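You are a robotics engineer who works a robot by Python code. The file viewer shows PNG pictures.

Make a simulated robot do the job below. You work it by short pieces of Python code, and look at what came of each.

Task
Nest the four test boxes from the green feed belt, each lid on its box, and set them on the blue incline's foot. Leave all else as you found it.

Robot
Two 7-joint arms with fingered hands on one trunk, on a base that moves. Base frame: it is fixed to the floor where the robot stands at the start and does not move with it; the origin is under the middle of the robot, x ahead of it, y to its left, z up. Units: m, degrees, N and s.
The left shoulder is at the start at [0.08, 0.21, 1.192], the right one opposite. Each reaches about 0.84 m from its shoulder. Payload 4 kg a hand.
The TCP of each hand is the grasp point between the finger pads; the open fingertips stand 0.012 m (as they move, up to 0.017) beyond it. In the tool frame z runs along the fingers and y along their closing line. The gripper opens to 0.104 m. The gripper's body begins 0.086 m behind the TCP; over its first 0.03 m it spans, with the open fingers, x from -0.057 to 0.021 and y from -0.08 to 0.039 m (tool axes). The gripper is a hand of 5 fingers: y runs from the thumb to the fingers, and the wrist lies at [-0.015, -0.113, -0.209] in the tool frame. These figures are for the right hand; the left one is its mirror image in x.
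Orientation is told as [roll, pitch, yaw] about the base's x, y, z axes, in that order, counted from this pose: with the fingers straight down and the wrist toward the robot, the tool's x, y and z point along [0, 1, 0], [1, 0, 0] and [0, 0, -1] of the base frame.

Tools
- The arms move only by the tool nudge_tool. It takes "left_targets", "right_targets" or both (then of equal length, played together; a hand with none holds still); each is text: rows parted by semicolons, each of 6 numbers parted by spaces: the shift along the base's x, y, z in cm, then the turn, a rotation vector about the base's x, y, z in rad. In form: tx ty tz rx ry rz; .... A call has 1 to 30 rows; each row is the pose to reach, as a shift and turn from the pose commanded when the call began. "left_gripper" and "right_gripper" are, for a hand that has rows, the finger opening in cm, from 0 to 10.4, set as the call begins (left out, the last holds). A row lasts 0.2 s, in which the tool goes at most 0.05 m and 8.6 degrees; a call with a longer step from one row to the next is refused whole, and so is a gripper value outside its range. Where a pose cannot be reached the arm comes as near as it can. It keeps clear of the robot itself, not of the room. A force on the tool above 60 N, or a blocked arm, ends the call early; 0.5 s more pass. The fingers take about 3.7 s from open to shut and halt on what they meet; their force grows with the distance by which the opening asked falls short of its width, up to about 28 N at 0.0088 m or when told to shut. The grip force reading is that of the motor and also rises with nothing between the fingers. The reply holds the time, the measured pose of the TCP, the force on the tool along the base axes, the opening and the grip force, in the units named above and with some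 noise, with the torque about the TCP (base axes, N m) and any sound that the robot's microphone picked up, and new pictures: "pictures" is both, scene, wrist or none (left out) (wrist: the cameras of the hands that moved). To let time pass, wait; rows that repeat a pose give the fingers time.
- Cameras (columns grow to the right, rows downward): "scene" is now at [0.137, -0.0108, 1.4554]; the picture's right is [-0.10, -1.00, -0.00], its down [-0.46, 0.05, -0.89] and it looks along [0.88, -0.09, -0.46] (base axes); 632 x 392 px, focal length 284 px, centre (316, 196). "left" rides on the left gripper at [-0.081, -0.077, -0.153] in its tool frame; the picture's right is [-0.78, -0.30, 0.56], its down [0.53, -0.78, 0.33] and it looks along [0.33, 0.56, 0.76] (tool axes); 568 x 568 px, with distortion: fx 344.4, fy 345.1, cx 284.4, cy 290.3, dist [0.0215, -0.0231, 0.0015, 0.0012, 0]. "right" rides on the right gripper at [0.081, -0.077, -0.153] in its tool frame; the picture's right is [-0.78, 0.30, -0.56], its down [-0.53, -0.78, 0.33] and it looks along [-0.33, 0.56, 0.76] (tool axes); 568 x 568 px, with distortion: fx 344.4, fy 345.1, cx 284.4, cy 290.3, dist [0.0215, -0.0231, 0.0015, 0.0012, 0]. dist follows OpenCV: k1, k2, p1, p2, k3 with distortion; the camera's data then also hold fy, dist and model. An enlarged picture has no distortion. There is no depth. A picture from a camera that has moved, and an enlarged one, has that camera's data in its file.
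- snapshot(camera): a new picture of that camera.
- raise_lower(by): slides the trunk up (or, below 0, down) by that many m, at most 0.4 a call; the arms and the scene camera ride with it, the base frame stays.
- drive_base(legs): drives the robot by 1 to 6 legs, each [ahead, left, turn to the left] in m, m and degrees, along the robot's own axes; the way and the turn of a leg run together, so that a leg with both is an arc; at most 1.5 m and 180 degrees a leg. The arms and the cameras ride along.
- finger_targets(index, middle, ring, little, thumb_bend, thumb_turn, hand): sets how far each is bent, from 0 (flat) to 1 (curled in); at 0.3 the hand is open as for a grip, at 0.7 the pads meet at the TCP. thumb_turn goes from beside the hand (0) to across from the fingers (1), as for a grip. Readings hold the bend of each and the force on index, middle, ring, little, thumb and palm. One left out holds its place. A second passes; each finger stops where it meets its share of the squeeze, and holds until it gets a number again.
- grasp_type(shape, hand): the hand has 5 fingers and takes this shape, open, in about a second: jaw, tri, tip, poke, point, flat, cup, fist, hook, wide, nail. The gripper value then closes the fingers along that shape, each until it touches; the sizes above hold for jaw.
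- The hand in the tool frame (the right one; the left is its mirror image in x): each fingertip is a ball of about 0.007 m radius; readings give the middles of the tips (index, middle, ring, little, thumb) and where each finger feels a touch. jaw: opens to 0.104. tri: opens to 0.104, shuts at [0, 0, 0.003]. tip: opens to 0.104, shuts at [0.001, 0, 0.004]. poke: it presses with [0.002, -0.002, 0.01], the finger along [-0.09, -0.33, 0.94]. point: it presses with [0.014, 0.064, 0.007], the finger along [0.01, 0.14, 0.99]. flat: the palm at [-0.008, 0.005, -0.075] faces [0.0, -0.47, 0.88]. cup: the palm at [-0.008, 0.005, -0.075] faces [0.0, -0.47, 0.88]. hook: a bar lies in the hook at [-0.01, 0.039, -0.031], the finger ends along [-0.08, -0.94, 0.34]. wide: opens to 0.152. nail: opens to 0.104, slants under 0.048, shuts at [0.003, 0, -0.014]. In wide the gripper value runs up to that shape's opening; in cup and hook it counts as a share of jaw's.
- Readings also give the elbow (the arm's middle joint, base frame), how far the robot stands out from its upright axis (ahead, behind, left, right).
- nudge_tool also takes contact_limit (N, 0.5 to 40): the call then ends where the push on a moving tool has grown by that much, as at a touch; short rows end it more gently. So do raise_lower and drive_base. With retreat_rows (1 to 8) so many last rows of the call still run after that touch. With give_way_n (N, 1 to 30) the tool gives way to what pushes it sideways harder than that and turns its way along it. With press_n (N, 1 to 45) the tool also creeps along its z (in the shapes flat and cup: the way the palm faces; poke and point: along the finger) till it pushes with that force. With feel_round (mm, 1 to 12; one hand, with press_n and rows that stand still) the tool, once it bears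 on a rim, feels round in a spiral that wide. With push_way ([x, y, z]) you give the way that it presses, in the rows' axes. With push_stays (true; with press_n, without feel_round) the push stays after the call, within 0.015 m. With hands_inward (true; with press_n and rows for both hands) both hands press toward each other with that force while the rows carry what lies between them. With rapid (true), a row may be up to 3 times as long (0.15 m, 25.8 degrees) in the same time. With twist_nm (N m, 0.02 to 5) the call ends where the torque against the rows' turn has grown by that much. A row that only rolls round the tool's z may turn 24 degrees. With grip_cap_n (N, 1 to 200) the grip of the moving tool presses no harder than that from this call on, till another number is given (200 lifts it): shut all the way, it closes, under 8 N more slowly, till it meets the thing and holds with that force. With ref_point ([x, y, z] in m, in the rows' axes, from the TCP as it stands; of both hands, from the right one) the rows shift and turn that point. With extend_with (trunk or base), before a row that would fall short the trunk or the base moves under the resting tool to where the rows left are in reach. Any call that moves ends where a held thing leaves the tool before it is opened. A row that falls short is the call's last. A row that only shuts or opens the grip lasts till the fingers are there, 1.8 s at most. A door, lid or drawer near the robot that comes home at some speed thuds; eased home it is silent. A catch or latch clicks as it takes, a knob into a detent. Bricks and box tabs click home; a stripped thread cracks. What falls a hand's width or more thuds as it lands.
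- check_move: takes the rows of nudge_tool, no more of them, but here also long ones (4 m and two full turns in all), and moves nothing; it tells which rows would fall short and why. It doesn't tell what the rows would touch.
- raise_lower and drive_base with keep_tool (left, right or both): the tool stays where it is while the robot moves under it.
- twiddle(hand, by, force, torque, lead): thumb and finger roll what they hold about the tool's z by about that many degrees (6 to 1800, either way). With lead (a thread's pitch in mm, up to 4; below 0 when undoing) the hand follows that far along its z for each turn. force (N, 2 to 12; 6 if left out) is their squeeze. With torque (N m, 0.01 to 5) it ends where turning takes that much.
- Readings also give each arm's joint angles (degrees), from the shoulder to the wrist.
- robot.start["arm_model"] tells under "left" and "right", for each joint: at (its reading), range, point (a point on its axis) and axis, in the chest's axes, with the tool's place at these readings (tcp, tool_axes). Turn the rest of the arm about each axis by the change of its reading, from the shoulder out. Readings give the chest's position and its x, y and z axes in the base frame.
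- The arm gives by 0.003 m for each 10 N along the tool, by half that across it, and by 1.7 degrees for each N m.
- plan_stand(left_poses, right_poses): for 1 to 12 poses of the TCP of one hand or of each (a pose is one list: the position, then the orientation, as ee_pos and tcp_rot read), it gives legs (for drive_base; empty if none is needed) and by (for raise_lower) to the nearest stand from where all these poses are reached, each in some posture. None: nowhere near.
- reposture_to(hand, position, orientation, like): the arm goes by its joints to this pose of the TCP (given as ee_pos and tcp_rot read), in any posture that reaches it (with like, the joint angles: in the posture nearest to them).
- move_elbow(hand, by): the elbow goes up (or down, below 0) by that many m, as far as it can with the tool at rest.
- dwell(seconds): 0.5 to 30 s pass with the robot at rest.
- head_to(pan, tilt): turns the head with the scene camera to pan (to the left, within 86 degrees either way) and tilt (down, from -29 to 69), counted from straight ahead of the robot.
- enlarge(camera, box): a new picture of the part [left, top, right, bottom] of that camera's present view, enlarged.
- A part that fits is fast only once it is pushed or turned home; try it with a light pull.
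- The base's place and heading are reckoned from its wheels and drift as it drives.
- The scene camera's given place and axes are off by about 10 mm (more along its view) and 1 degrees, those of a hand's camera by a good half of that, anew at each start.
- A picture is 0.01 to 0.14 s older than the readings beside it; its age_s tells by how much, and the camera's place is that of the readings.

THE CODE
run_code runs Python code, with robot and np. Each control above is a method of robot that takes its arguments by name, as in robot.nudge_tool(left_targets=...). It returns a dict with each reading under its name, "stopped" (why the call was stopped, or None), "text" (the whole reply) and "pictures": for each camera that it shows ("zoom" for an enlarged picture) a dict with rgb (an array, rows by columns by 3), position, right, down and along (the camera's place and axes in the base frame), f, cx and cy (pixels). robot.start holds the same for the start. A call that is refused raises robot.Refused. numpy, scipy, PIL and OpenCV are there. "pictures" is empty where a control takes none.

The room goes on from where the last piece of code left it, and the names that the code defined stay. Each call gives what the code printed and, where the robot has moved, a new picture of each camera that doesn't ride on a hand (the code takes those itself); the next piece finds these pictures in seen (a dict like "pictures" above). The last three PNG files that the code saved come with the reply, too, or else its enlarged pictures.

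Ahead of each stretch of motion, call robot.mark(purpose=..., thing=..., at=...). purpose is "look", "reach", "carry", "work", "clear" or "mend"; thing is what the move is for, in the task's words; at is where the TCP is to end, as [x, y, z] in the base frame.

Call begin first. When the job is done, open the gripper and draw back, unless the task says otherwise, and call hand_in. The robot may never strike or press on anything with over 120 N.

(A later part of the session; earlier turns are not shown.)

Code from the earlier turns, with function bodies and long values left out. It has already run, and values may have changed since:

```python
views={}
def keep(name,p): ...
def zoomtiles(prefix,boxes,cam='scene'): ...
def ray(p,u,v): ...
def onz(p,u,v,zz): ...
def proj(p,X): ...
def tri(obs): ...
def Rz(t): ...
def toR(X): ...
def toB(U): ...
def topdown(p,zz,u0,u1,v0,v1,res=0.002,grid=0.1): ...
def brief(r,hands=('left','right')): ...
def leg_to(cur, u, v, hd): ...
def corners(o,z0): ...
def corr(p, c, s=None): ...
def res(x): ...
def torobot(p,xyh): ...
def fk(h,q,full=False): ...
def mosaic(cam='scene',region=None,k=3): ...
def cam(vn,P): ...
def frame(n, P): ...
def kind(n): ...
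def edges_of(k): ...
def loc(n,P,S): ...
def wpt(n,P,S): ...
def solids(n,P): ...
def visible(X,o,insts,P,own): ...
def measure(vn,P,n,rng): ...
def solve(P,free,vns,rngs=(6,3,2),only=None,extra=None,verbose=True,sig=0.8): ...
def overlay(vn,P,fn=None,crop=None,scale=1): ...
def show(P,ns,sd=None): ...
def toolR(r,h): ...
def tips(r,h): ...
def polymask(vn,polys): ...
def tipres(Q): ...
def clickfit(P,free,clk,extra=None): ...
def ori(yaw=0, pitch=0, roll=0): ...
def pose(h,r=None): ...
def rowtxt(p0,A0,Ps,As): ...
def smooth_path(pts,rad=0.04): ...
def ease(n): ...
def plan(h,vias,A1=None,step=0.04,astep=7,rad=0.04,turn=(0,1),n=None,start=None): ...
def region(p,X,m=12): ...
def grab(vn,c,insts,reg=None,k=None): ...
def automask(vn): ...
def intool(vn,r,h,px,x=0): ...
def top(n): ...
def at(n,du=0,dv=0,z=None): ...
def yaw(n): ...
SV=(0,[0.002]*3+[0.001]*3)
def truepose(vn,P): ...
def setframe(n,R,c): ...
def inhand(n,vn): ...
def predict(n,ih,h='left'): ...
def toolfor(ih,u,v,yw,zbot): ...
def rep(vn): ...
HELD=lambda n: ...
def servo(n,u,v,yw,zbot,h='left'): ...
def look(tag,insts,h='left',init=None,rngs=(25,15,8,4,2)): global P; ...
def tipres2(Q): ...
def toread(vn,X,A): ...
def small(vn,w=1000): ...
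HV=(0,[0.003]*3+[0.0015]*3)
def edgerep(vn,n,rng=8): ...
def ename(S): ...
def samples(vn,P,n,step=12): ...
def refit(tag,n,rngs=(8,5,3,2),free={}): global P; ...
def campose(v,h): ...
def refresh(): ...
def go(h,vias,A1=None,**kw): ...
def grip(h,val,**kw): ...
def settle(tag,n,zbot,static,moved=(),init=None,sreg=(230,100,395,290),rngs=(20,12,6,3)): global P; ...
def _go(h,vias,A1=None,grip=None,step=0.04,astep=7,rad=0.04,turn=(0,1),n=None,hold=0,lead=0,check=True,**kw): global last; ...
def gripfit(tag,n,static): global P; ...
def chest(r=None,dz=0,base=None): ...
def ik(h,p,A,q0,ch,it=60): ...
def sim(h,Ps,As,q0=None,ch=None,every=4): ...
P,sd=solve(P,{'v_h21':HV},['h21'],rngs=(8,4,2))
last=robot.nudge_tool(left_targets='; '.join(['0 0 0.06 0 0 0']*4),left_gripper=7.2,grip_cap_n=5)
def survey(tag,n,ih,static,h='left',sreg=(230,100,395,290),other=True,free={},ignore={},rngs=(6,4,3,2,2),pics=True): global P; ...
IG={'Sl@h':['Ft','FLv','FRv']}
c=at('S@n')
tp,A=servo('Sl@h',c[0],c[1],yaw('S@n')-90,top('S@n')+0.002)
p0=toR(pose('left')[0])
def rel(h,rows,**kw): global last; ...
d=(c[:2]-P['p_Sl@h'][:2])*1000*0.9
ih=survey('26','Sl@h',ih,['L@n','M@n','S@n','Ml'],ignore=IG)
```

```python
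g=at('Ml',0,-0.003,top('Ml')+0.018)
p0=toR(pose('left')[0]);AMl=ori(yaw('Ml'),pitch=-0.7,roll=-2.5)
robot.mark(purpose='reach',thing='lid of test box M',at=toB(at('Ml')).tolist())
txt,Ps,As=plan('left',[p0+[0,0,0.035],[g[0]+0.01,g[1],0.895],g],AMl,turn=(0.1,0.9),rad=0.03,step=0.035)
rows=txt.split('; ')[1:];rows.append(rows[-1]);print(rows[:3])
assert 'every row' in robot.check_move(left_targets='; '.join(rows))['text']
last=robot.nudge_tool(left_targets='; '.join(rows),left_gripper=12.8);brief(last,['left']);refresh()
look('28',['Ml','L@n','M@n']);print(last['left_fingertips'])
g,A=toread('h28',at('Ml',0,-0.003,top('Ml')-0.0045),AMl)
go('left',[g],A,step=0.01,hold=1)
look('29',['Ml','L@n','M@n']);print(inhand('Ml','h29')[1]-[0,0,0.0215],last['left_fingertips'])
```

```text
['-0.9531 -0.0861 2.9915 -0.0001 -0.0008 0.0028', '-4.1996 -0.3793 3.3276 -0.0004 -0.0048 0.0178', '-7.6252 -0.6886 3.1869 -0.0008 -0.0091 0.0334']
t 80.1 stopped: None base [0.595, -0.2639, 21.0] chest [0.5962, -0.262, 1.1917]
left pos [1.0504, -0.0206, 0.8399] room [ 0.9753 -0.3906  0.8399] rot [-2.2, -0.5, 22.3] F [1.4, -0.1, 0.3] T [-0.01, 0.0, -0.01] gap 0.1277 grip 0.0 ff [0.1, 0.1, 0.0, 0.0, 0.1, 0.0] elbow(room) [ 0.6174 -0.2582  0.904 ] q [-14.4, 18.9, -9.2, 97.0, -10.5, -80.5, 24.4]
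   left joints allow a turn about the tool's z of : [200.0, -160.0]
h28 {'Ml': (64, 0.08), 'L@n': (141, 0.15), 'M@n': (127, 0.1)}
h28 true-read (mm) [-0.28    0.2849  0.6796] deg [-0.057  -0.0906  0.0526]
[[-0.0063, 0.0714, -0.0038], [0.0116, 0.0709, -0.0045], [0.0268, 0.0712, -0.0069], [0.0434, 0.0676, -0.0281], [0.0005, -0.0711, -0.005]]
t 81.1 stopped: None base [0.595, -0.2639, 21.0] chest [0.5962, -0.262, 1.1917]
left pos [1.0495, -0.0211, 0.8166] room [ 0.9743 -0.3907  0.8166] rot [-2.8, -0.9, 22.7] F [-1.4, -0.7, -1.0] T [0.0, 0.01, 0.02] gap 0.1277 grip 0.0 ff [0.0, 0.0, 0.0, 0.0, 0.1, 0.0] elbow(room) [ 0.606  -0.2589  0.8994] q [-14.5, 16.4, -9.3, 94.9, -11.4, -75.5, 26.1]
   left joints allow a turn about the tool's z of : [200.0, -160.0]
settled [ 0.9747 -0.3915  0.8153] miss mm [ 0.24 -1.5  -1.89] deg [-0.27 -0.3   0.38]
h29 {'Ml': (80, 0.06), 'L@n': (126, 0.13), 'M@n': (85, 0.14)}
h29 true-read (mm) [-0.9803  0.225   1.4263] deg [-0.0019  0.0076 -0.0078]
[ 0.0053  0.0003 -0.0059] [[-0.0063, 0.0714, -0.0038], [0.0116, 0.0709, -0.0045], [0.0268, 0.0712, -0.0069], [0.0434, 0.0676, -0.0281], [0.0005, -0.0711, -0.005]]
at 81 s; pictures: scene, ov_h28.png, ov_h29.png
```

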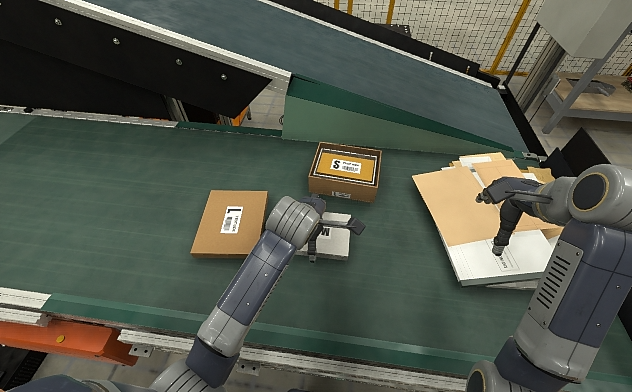

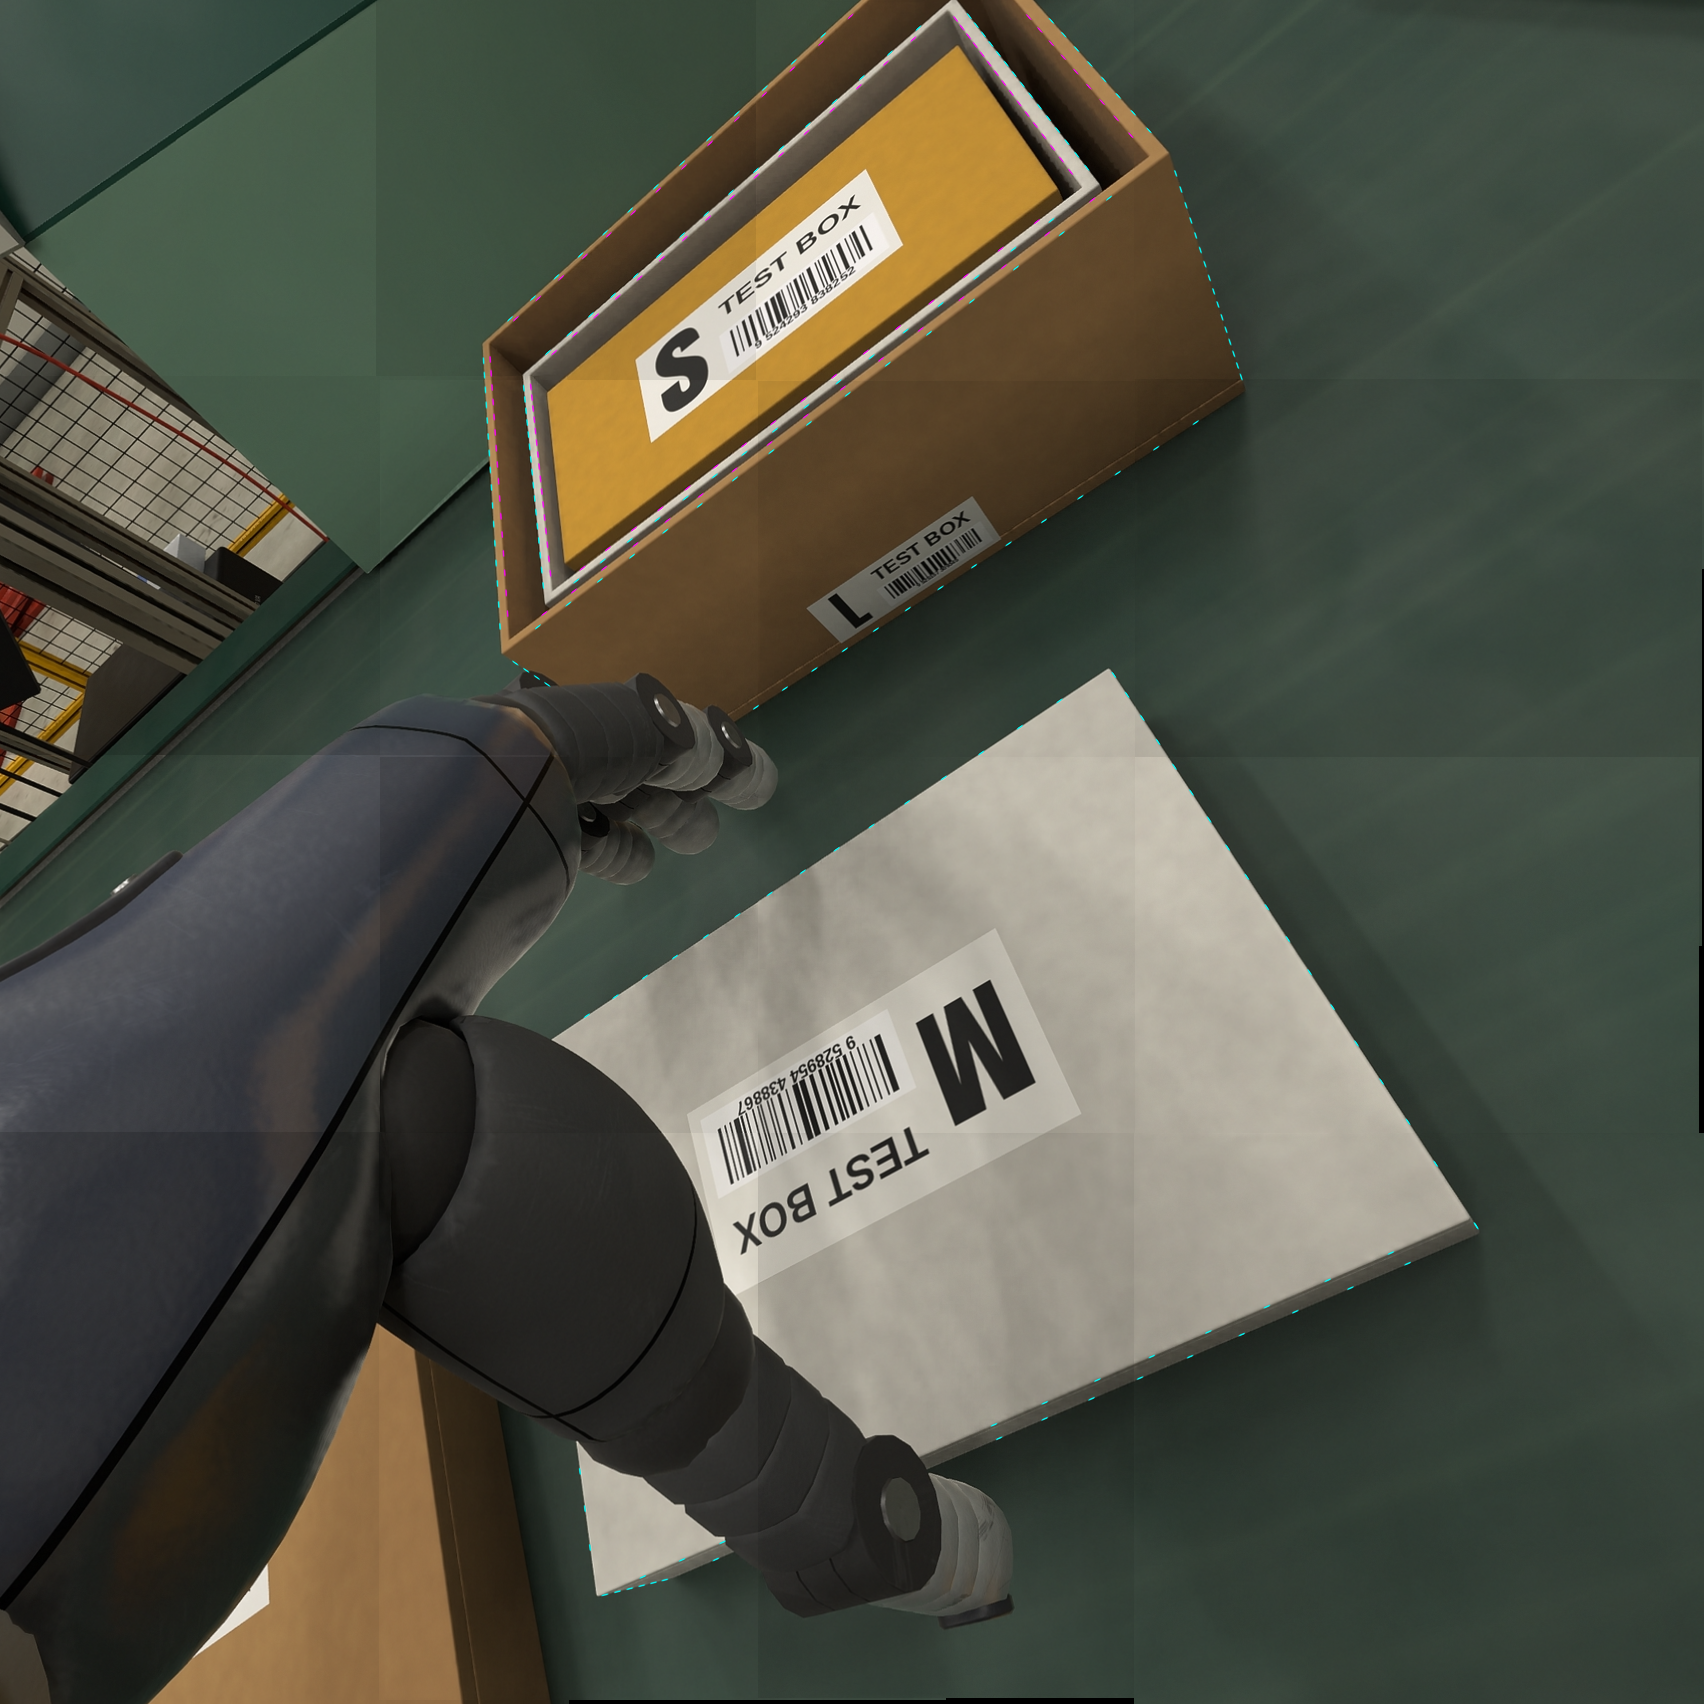

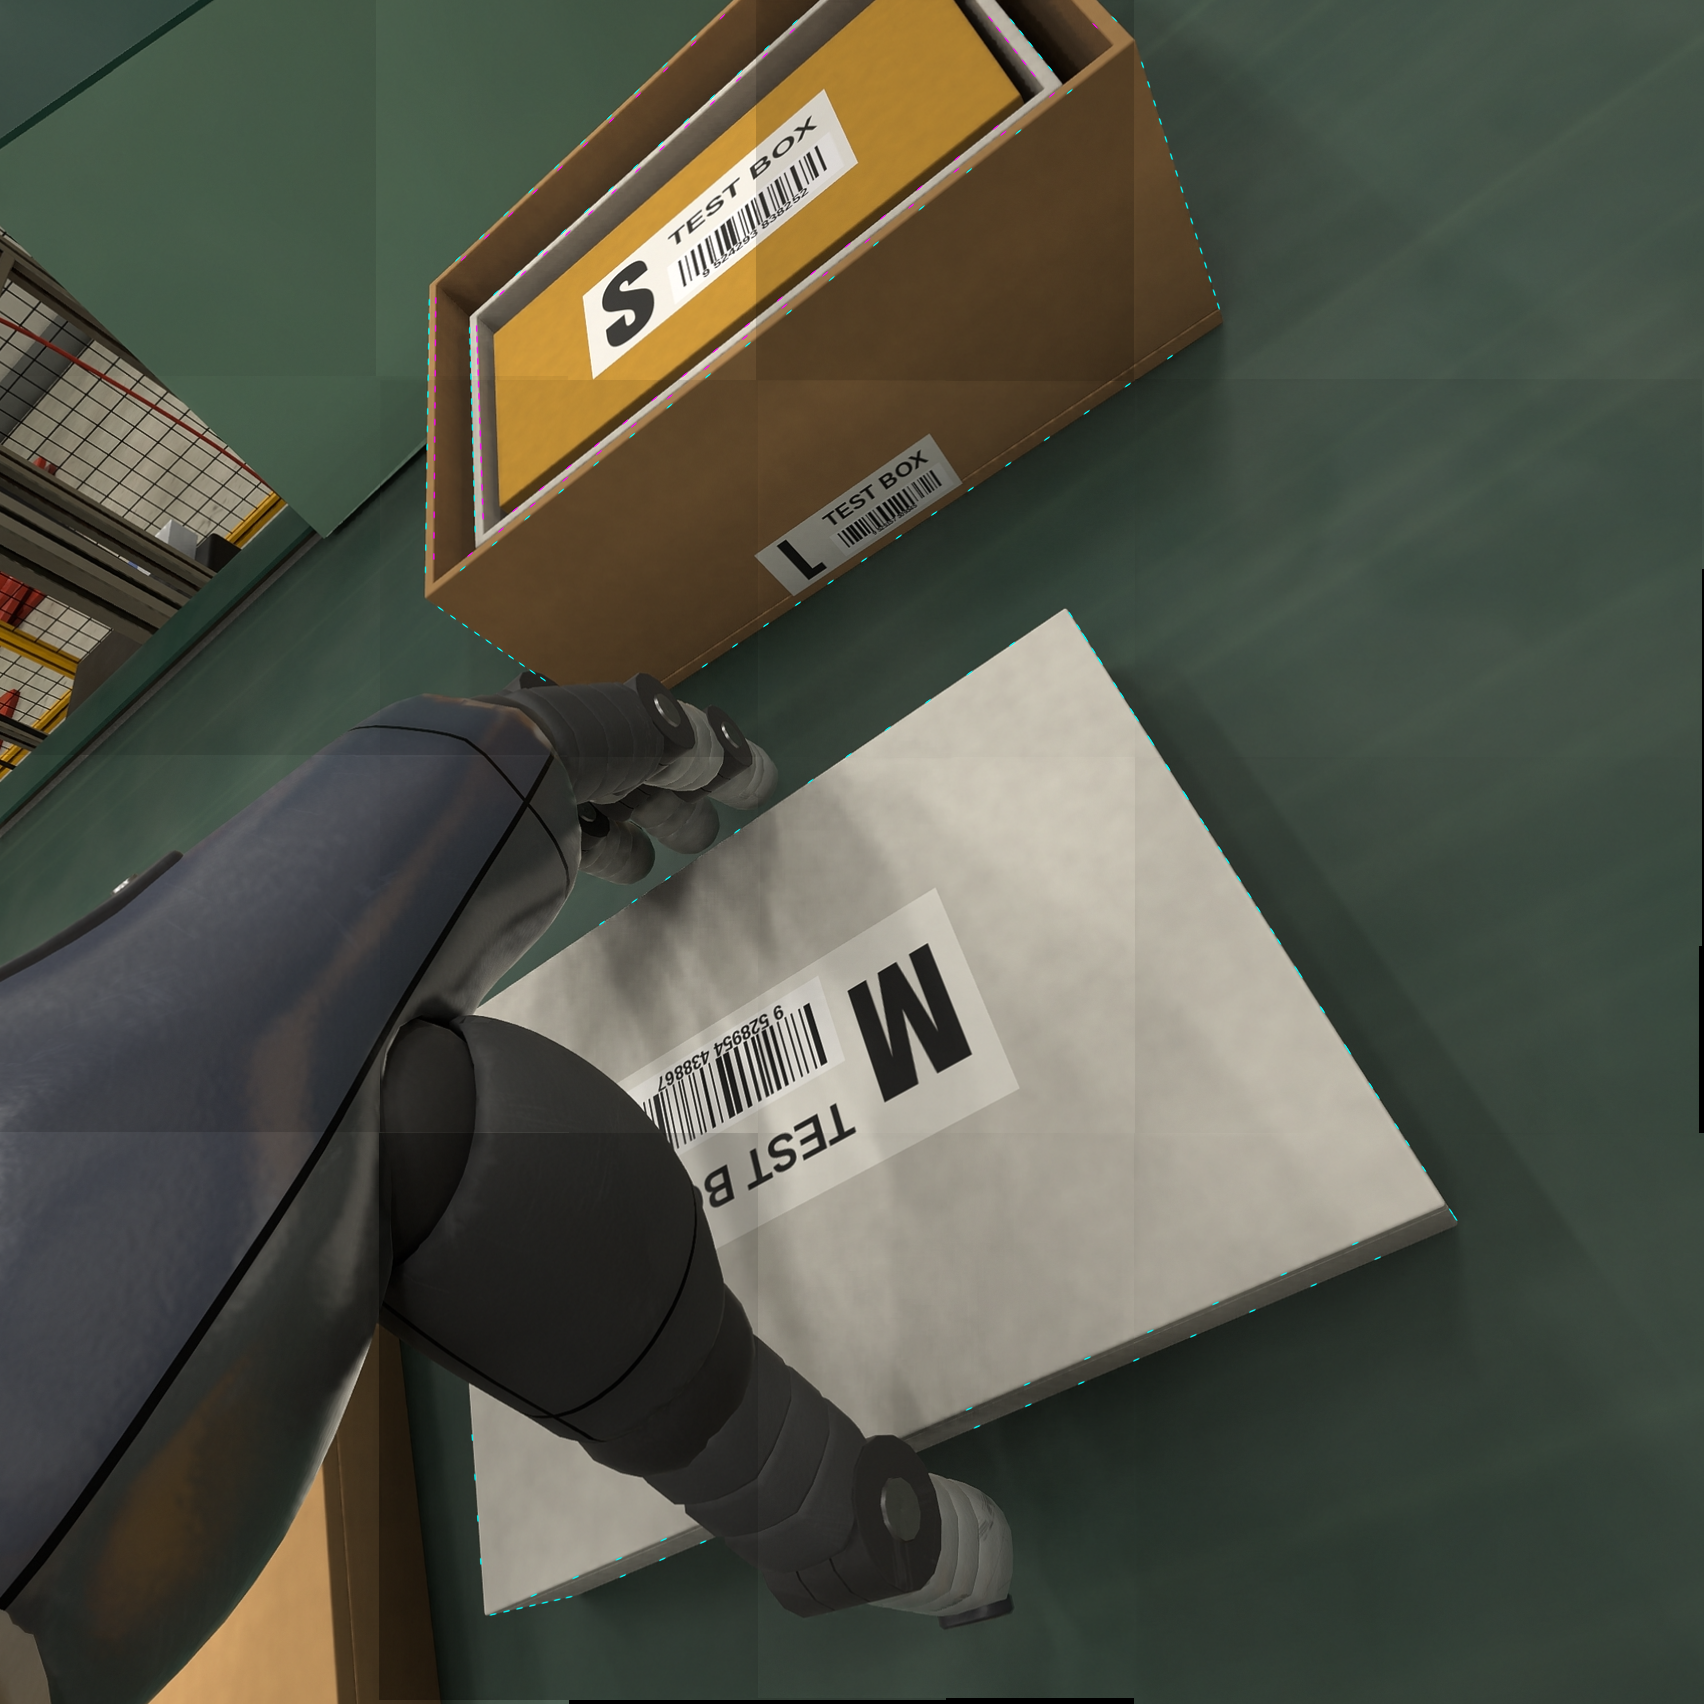

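```python
rel('left',[[0,1,1.4]]*5,left_gripper=10.8,grip_cap_n=5);print(last['left_fingertips'])
ih=gripfit('30','Ml',['L@n','M@n']);small('h30');print(ih[0])
```

```text
t 82.6 stopped: None base [0.595, -0.2639, 21.0] chest [0.5959, -0.2621, 1.1917]
left pos [1.0496, -0.0218, 0.8195] room [ 0.9741 -0.3914  0.8195] rot [-2.8, -1.0, 22.7] F [-0.4, 0.3, 1.3] T [0.03, -0.06, -0.05] gap 0.1131 grip 5.3 ff [3.4, 2.1, 1.3, 0.0, 7.6, 0.0] elbow(room) [ 0.6069 -0.2594  0.8975] q [-14.4, 16.4, -9.2, 95.1, -11.3, -75.7, 25.9]
   left_mean force : [-0.13, 0.2, 0.55]
   left_touch : [[-0.0063, 0.0571, -0.0026], [0.0109, 0.0575, 0.0023], [0.0276, 0.0571, -0.0016], None, [-0.0007, -0.0591, -0.0037]]
   right_mean force : [0.06, 0.07, 0.08]
   left joints allow a turn about the tool's z of : [200.0, -160.0]
[[-0.0061, 0.063, 0.001], [0.011, 0.0618, 0.0031], [0.0277, 0.0625, -0.0012], [0.0433, 0.0536, -0.0171], [-0.0016, -0.0655, -0.002]]
h30 {'L@n': (131, 0.12), 'M@n': (88, 0.1), 'Ml@h': (37, 0.12)}
Ml@h uv [ 0.973  -0.3868] yaw 2.48 dims [116.1 168.   21.5] zbot 0.8010 tilt [0.34 0.23] 
h30 true-read (mm) [ 0.291  -0.784   0.3438] deg [-0.0857 -0.1038 -0.0195]
in hand [ 0.0043 -0.0012  0.0171] top z in tool -0.0044
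h30 Ml@h Rt(16)0.1 Nb(11)-0.3 NRv(2)1.4 Lt(5)0.3 NLv(5)1.2
[[ 0.0096  0.9985 -0.0538]
 [ 0.9997 -0.0084  0.0224]
 [ 0.0219 -0.054  -0.9983]]
at 83 s; pictures: scene, ov_h30.png
```

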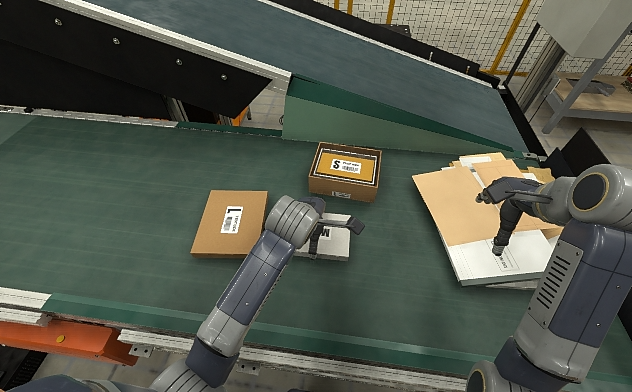

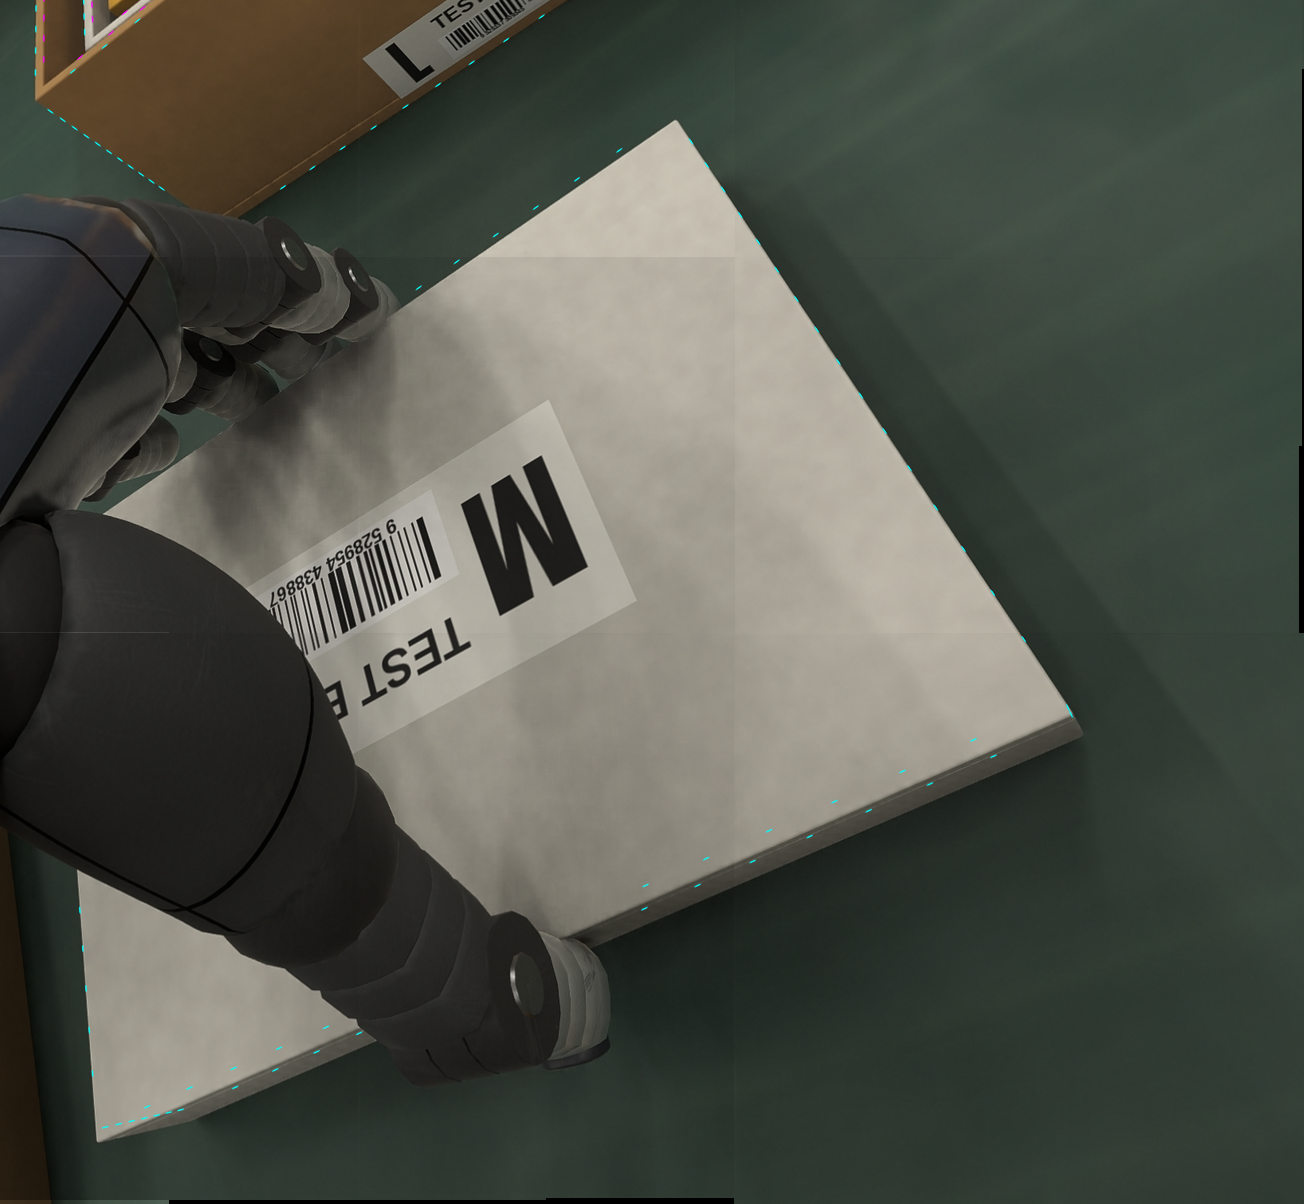

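```python
P=clickfit(P,{'p_Ml@h':(None,[1,1,1]),'e_Ml@h':(0,[0.001,0.01,0.01])},{'h30':{'Ml@h':[None,(1076,620),(1472,1215),(497,1641),None,(1483,1235)]}})
P,sd=solve(P,{'v_h30':HV,**HELD('Ml@h')},['h30'],rngs=(4,3,2));show(P,['Ml@h']);edgerep('h30','Ml@h',5)
ih=inhand('Ml@h','h30');print(ih[1])
c=at('M@n');tp,A=toolfor(ih,c[0],c[1],yaw('M@n'),top('L')+0.006)
tp=tp+[0.0005,0.001,0]
p0=toR(pose('left')[0])
robot.mark(purpose='carry',thing='lid of test box M onto its box',at=toB([tp[0],tp[1],0.87]).tolist())
go('left',[[p0[0],p0[1],tp[2]+0.016],[tp[0],tp[1],tp[2]+0.016],tp],A,step=0.03,rad=0.025,turn=(0.15,0.85),hold=2)
IG={}
ih=survey('31','Ml@h',ih,['L@n','M@n'],rngs=(10,6,4,3,2));print(c,yaw('M@n'))
```

```text
rms 0.2821365723361443
h30 {'L@n': (131, 0.11), 'M@n': (88, 0.1), 'Ml@h': (59, 0.04)}
Ml@h uv [ 0.9708 -0.3871] yaw 2.43 dims [116.1 168.   21.5] zbot 0.8014 tilt [-0.11  0.69] 
h30 Ml@h Ft(7)0.0 Rt(16)-0.0 Nt(11)0.0 Nb(11)0.2 NRv(2)-0.0 Lt(5)-0.0 NLv(7)0.0
[ 0.0041 -0.0033  0.0167]
t 85.7 stopped: None base [0.595, -0.2639, 21.0] chest [0.5971, -0.2622, 1.193]
left pos [1.2599, 0.0011, 0.886] room [ 1.179  -0.4443  0.886 ] rot [-2.5, -1.5, 16.9] F [0.0, -1.4, 0.1] T [0.0, -0.02, 0.01] gap 0.1131 grip 4.4 ff [3.3, 2.3, 1.6, 0.0, 7.5, 0.1] elbow(room) [ 0.7845 -0.3086  1.0269] q [-15.7, 60.4, -6.9, 39.0, -2.9, -61.5, 18.4]
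   left_mean force : [0.27, -0.18, -0.19]
   left_touch : [[-0.0061, 0.057, -0.0013], [0.0108, 0.0565, 0.0024], [0.0281, 0.0568, -0.0028], None, [-0.0002, -0.0587, -0.0026]]
   right_mean force : [0.24, -0.03, 0.18]
   left joints allow a turn about the tool's z of : [50.0, -40.0]
settled [ 1.1766 -0.4426  0.8848] miss mm [-1.16  0.5  -1.35] deg [ 0.1   0.53 -0.11]
by hand camera alone:
Ml@h uv [ 1.1754 -0.4401] yaw -3.39 dims [116.1 168.   21.5] zbot 0.8687 tilt [0.05 0.31] 
h31 {'L@n': (90, 0.1), 'M@n': (9, 0.09), 'Ml@h': (58, 0.07)}
s31 {'L@n': (74, 0.08), 'M@n': (25, 0.2), 'Ml@h': (39, 0.04)}
o31 {'L@n': (89, 0.12), 'M@n': (30, 0.52), 'Ml@h': (51, 0.07)}
Ml@h uv [ 1.1757 -0.4393] yaw -3.75 dims [116.1 168.   21.5] zbot 0.8685 tilt [2.28 0.55] 
in hand [ 0.0049 -0.0031  0.0169] top z in tool -0.0046
h31 Ml@h Ft(6)0.0 Rt(16)0.1 Nt(11)-0.1 Nb(11)0.4 NRv(2)-0.9 Lt(5)-0.1 NLv(7)0.0
s31 Ml@h Ft(6)0.0 Rt(14)-0.0 Nt(7)-0.1 Nb(9)0.1 NRv(3)0.1
o31 Ml@h Rt(16)0.0 Rb(16)-0.2 FRv(5)0.0 Nt(4)0.0 Nb(5)0.2 NRv(5)0.1
[ 1.1747 -0.4406  0.8563] -3.192995592001015
at 86 s; pictures: scene, ov_h31.png, ov_s31.png, ov_o31.png
```

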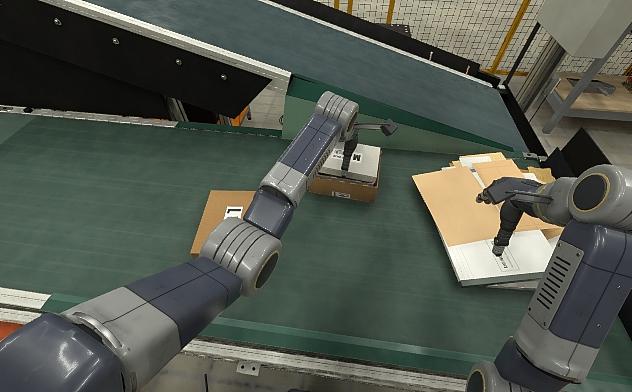

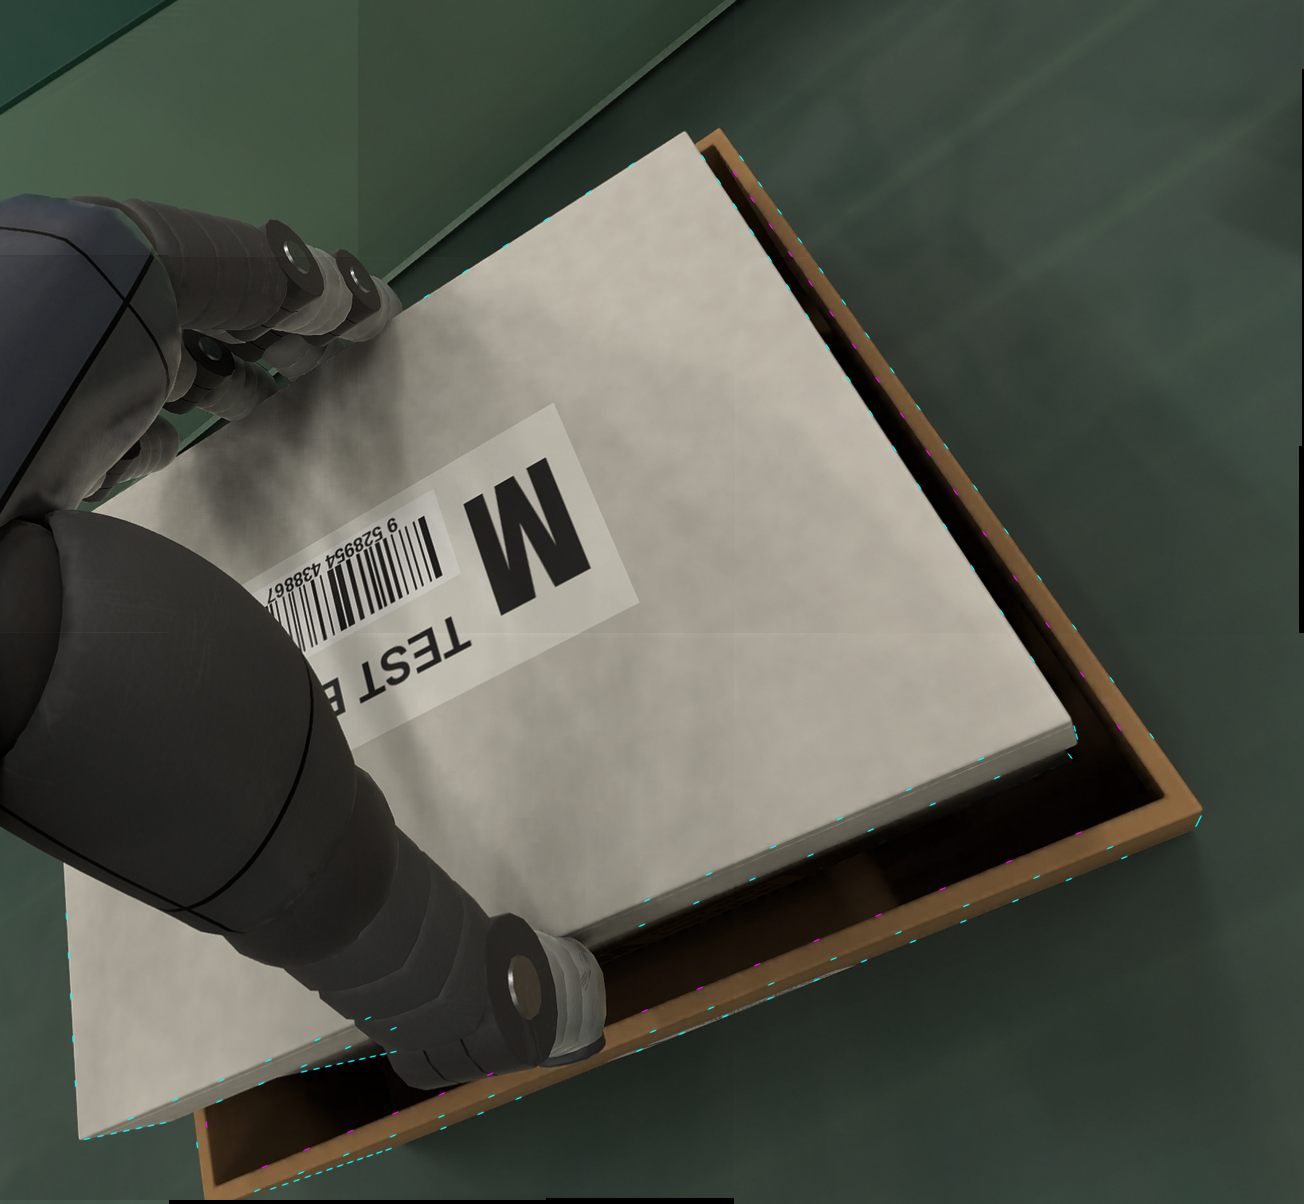

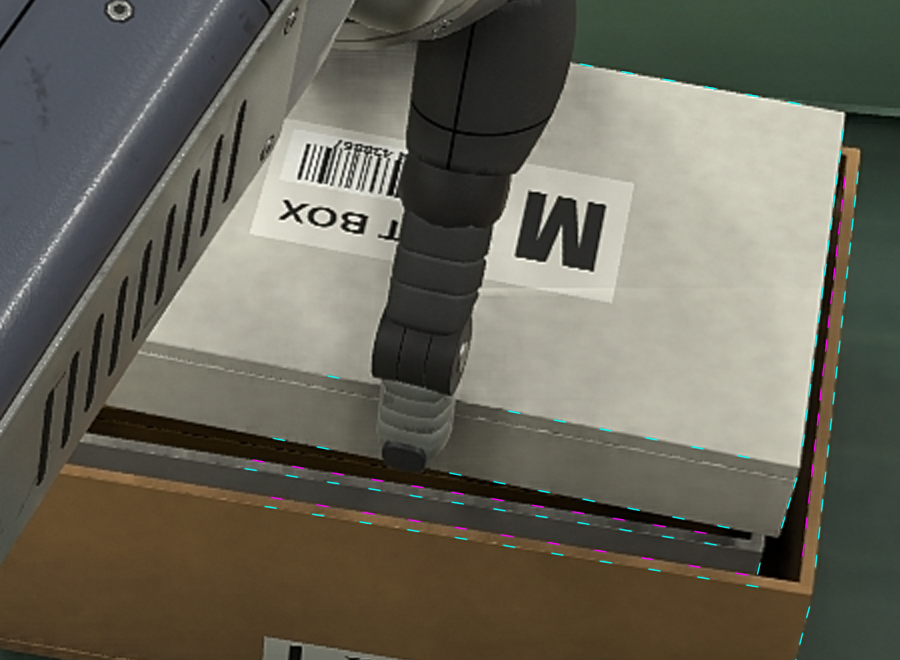

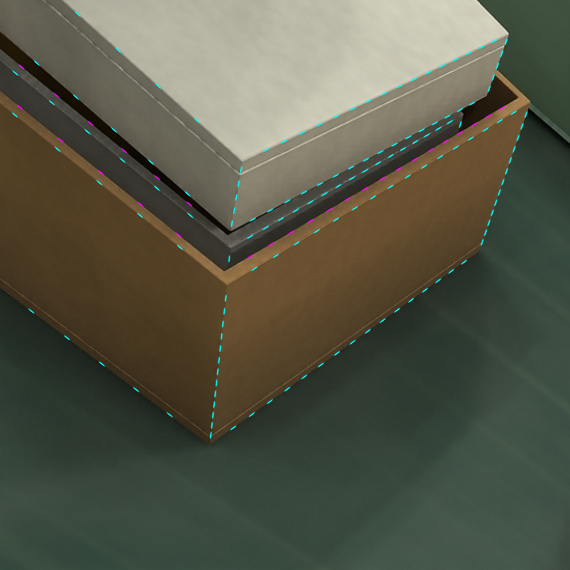

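```python
tp,A=servo('Ml@h',c[0],c[1],yaw('M@n'),top('M@n')+0.0025)
p0=toR(pose('left')[0])
go('left',[[tp[0],tp[1],p0[2]-0.002],tp],A,step=0.003,turn=(0,0.45),rad=0.002,hold=2)
ih=survey('32','Ml@h',ih,['L@n','M@n'],rngs=(8,5,4,3,2));print(c,yaw('M@n'))
```

```text
t 87.1 stopped: None base [0.595, -0.2639, 21.0] chest [0.5971, -0.2621, 1.193]
left pos [1.2593, 0.0016, 0.8768] room [ 1.1786 -0.4436  0.8768] rot [-5.1, -2.1, 17.4] F [-0.3, 0.2, 0.2] T [0.0, 0.04, -0.01] gap 0.1131 grip 5.2 ff [3.2, 2.3, 1.6, 0.0, 7.5, 0.1] elbow(room) [ 0.7807 -0.3081  1.0178] q [-15.3, 58.3, -6.0, 40.3, -1.8, -59.4, 18.6]
   left_mean force : [0.11, -0.11, -0.48]
   left_touch : [[-0.006, 0.057, -0.0019], [0.0105, 0.0564, 0.0026], [0.0287, 0.0575, -0.0034], None, [-0.0004, -0.0593, -0.0028]]
   right_mean force : [0.08, -0.11, -0.34]
   left joints allow a turn about the tool's z of : [50.0, -40.0]
settled [ 1.1781 -0.4441  0.875 ] miss mm [ 2.63 -0.8  -0.28] deg [-0.17 -0.25 -0.18]
by hand camera alone:
Ml@h uv [ 1.1756 -0.4403] yaw -3.27 dims [116.1 168.   21.5] zbot 0.8588 tilt [-0.18 -0.11] 
h32 {'L@n': (84, 0.08), 'M@n': (6, 0.06), 'Ml@h': (58, 0.07)}
s32 {'L@n': (75, 0.07), 'M@n': (1, 0.09), 'Ml@h': (40, 0.06)}
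o32 {'L@n': (89, 0.13), 'M@n': (1, 0.33), 'Ml@h': (53, 0.05)}
Ml@h uv [ 1.1755 -0.4403] yaw -3.28 dims [116.1 168.   21.5] zbot 0.8588 tilt [-0.17 -0.08] 
in hand [ 0.0049 -0.0031  0.0168] top z in tool -0.0046
h32 Ml@h Ft(6)0.0 Rt(16)0.0 Nt(11)-0.0 Nb(11)0.6 NRv(2)-1.1 Lt(5)-0.0 NLv(7)-0.0
s32 Ml@h Ft(6)0.1 Rt(15)0.0 Nt(8)-0.0 Nb(9)-0.2 NRv(2)-0.0
o32 Ml@h Ft(1)0.3 Rt(16)0.0 Rb(16)-0.0 FRv(5)-0.1 Nt(5)0.1 Nb(5)-0.3 NRv(5)0.1
[ 1.1747 -0.4406  0.8563] -3.192995592001015
at 87 s; pictures: scene, ov_h32.png, ov_s32.png, ov_o32.png
```

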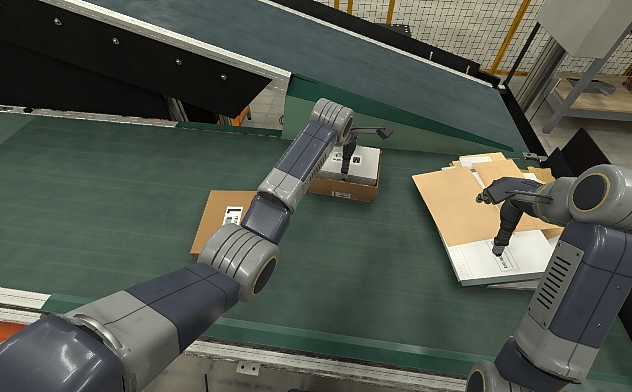

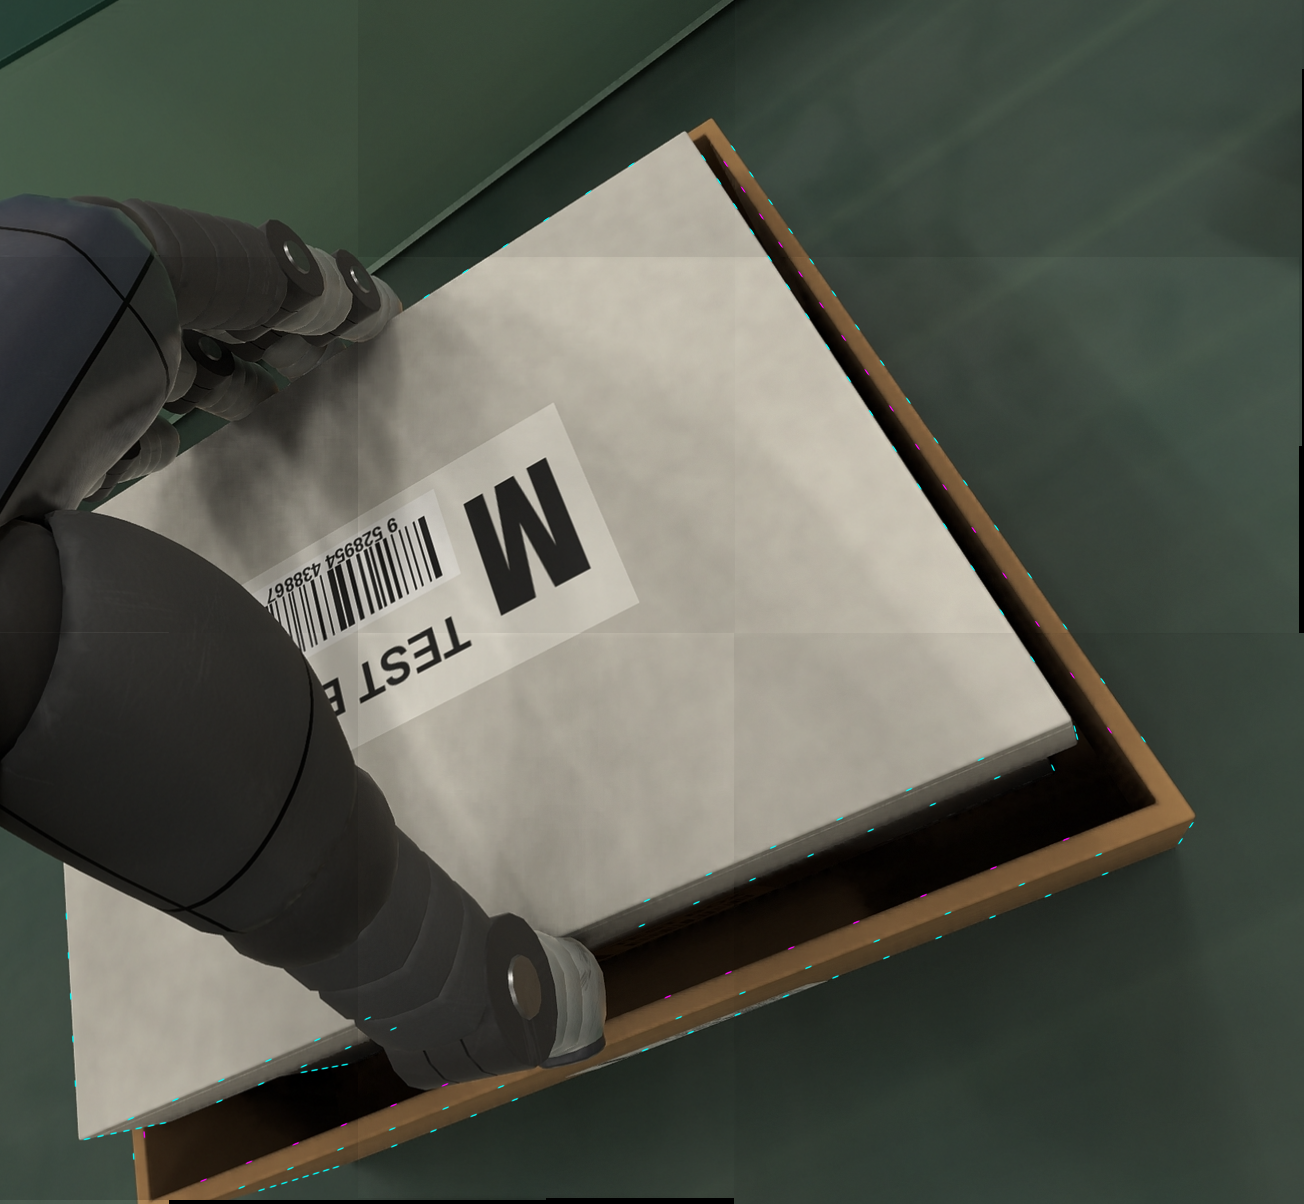

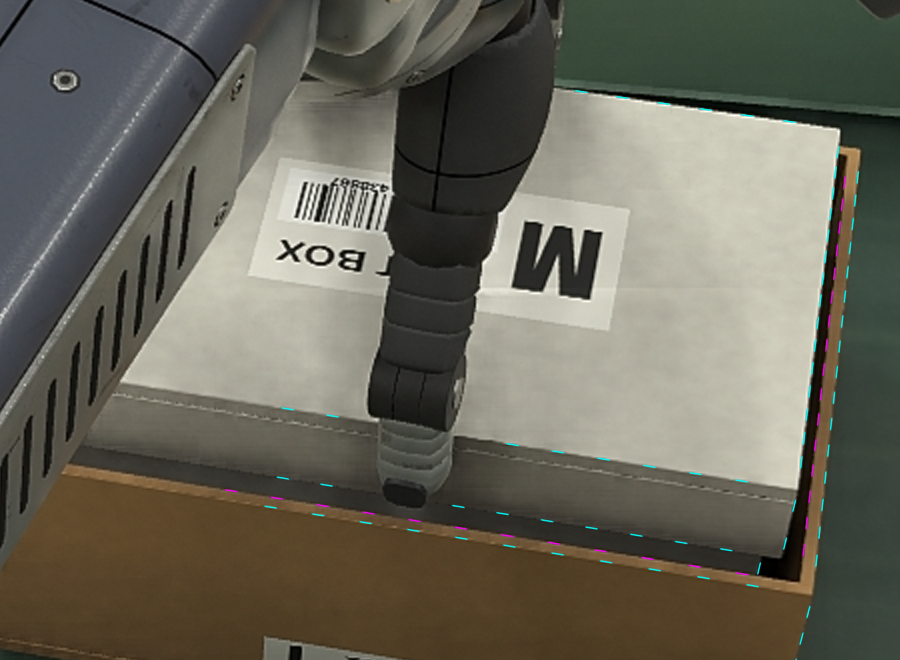

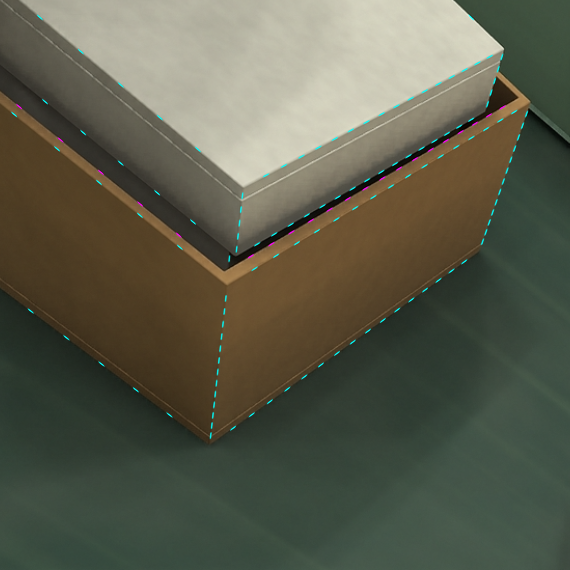

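```python
d=(c[:2]-P['p_Ml@h'][:2])*1000*0.9
rel('left',[[*d,-0.4],[*d,-1.4],[*d,-3.0],[*d,-4.7],[*d,-6.3],[*d,-6.3]],contact_limit=3)
ih=survey('33','Ml@h',ih,['L@n','M@n'],rngs=(8,5,4,3,2));print(c)
```

```text
t 88.7 stopped: None base [0.595, -0.2639, 21.0] chest [0.5971, -0.2621, 1.193]
left pos [1.2595, 0.0002, 0.8707] room [ 1.1783 -0.445   0.8707] rot [-5.1, -2.1, 17.4] F [-0.9, 0.6, -0.6] T [-0.01, -0.01, 0.01] gap 0.1143 grip 5.4 ff [3.0, 2.5, 1.7, 0.0, 7.3, 0.0] elbow(room) [ 0.7759 -0.3062  1.016 ] q [-15.4, 57.8, -6.0, 40.3, -1.9, -58.7, 18.8]
   left_touch : [[-0.0062, 0.0575, -0.0022], [0.0122, 0.057, 0.0021], [0.0268, 0.0575, -0.0032], None, [-0.0002, -0.0587, -0.0039]]
   left joints allow a turn about the tool's z of : [50.0, -40.0]
by hand camera alone:
Ml@h uv [ 1.1743 -0.4411] yaw -3.29 dims [116.1 168.   21.5] zbot 0.8532 tilt [-0.16 -0.08] 
h33 {'L@n': (94, 0.14), 'M@n': (1, 1.05), 'Ml@h': (53, 0.24)}
s33 {'L@n': (75, 0.09), 'Ml@h': (19, 0.15)}
o33 {'L@n': (89, 0.1), 'Ml@h': (23, 0.09)}
Ml@h uv [ 1.1746 -0.441 ] yaw -2.87 dims [116.1 168.   21.5] zbot 0.8516 tilt [-0.08 -0.28] 
in hand [ 0.0052 -0.0029  0.0184] top z in tool -0.0031
h33 Ml@h Ft(1)1.4 Rt(16)0.1 Nt(11)-0.3 Nb(11)0.2 NRv(2)0.0 Lt(5)-0.1 NLv(7)0.1
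s33 Ml@h Ft(4)4.5 Rt(15)0.1 Nt(9)-3.4 NRv(2)-0.1
o33 Ml@h Rt(16)0.1 FRv(4)0.1 Nt(4)4.3 NRv(3)-1.5
[ 1.1747 -0.4406  0.8563]
at 89 s; pictures: scene, ov_h33.png, ov_s33.png, ov_o33.png
```

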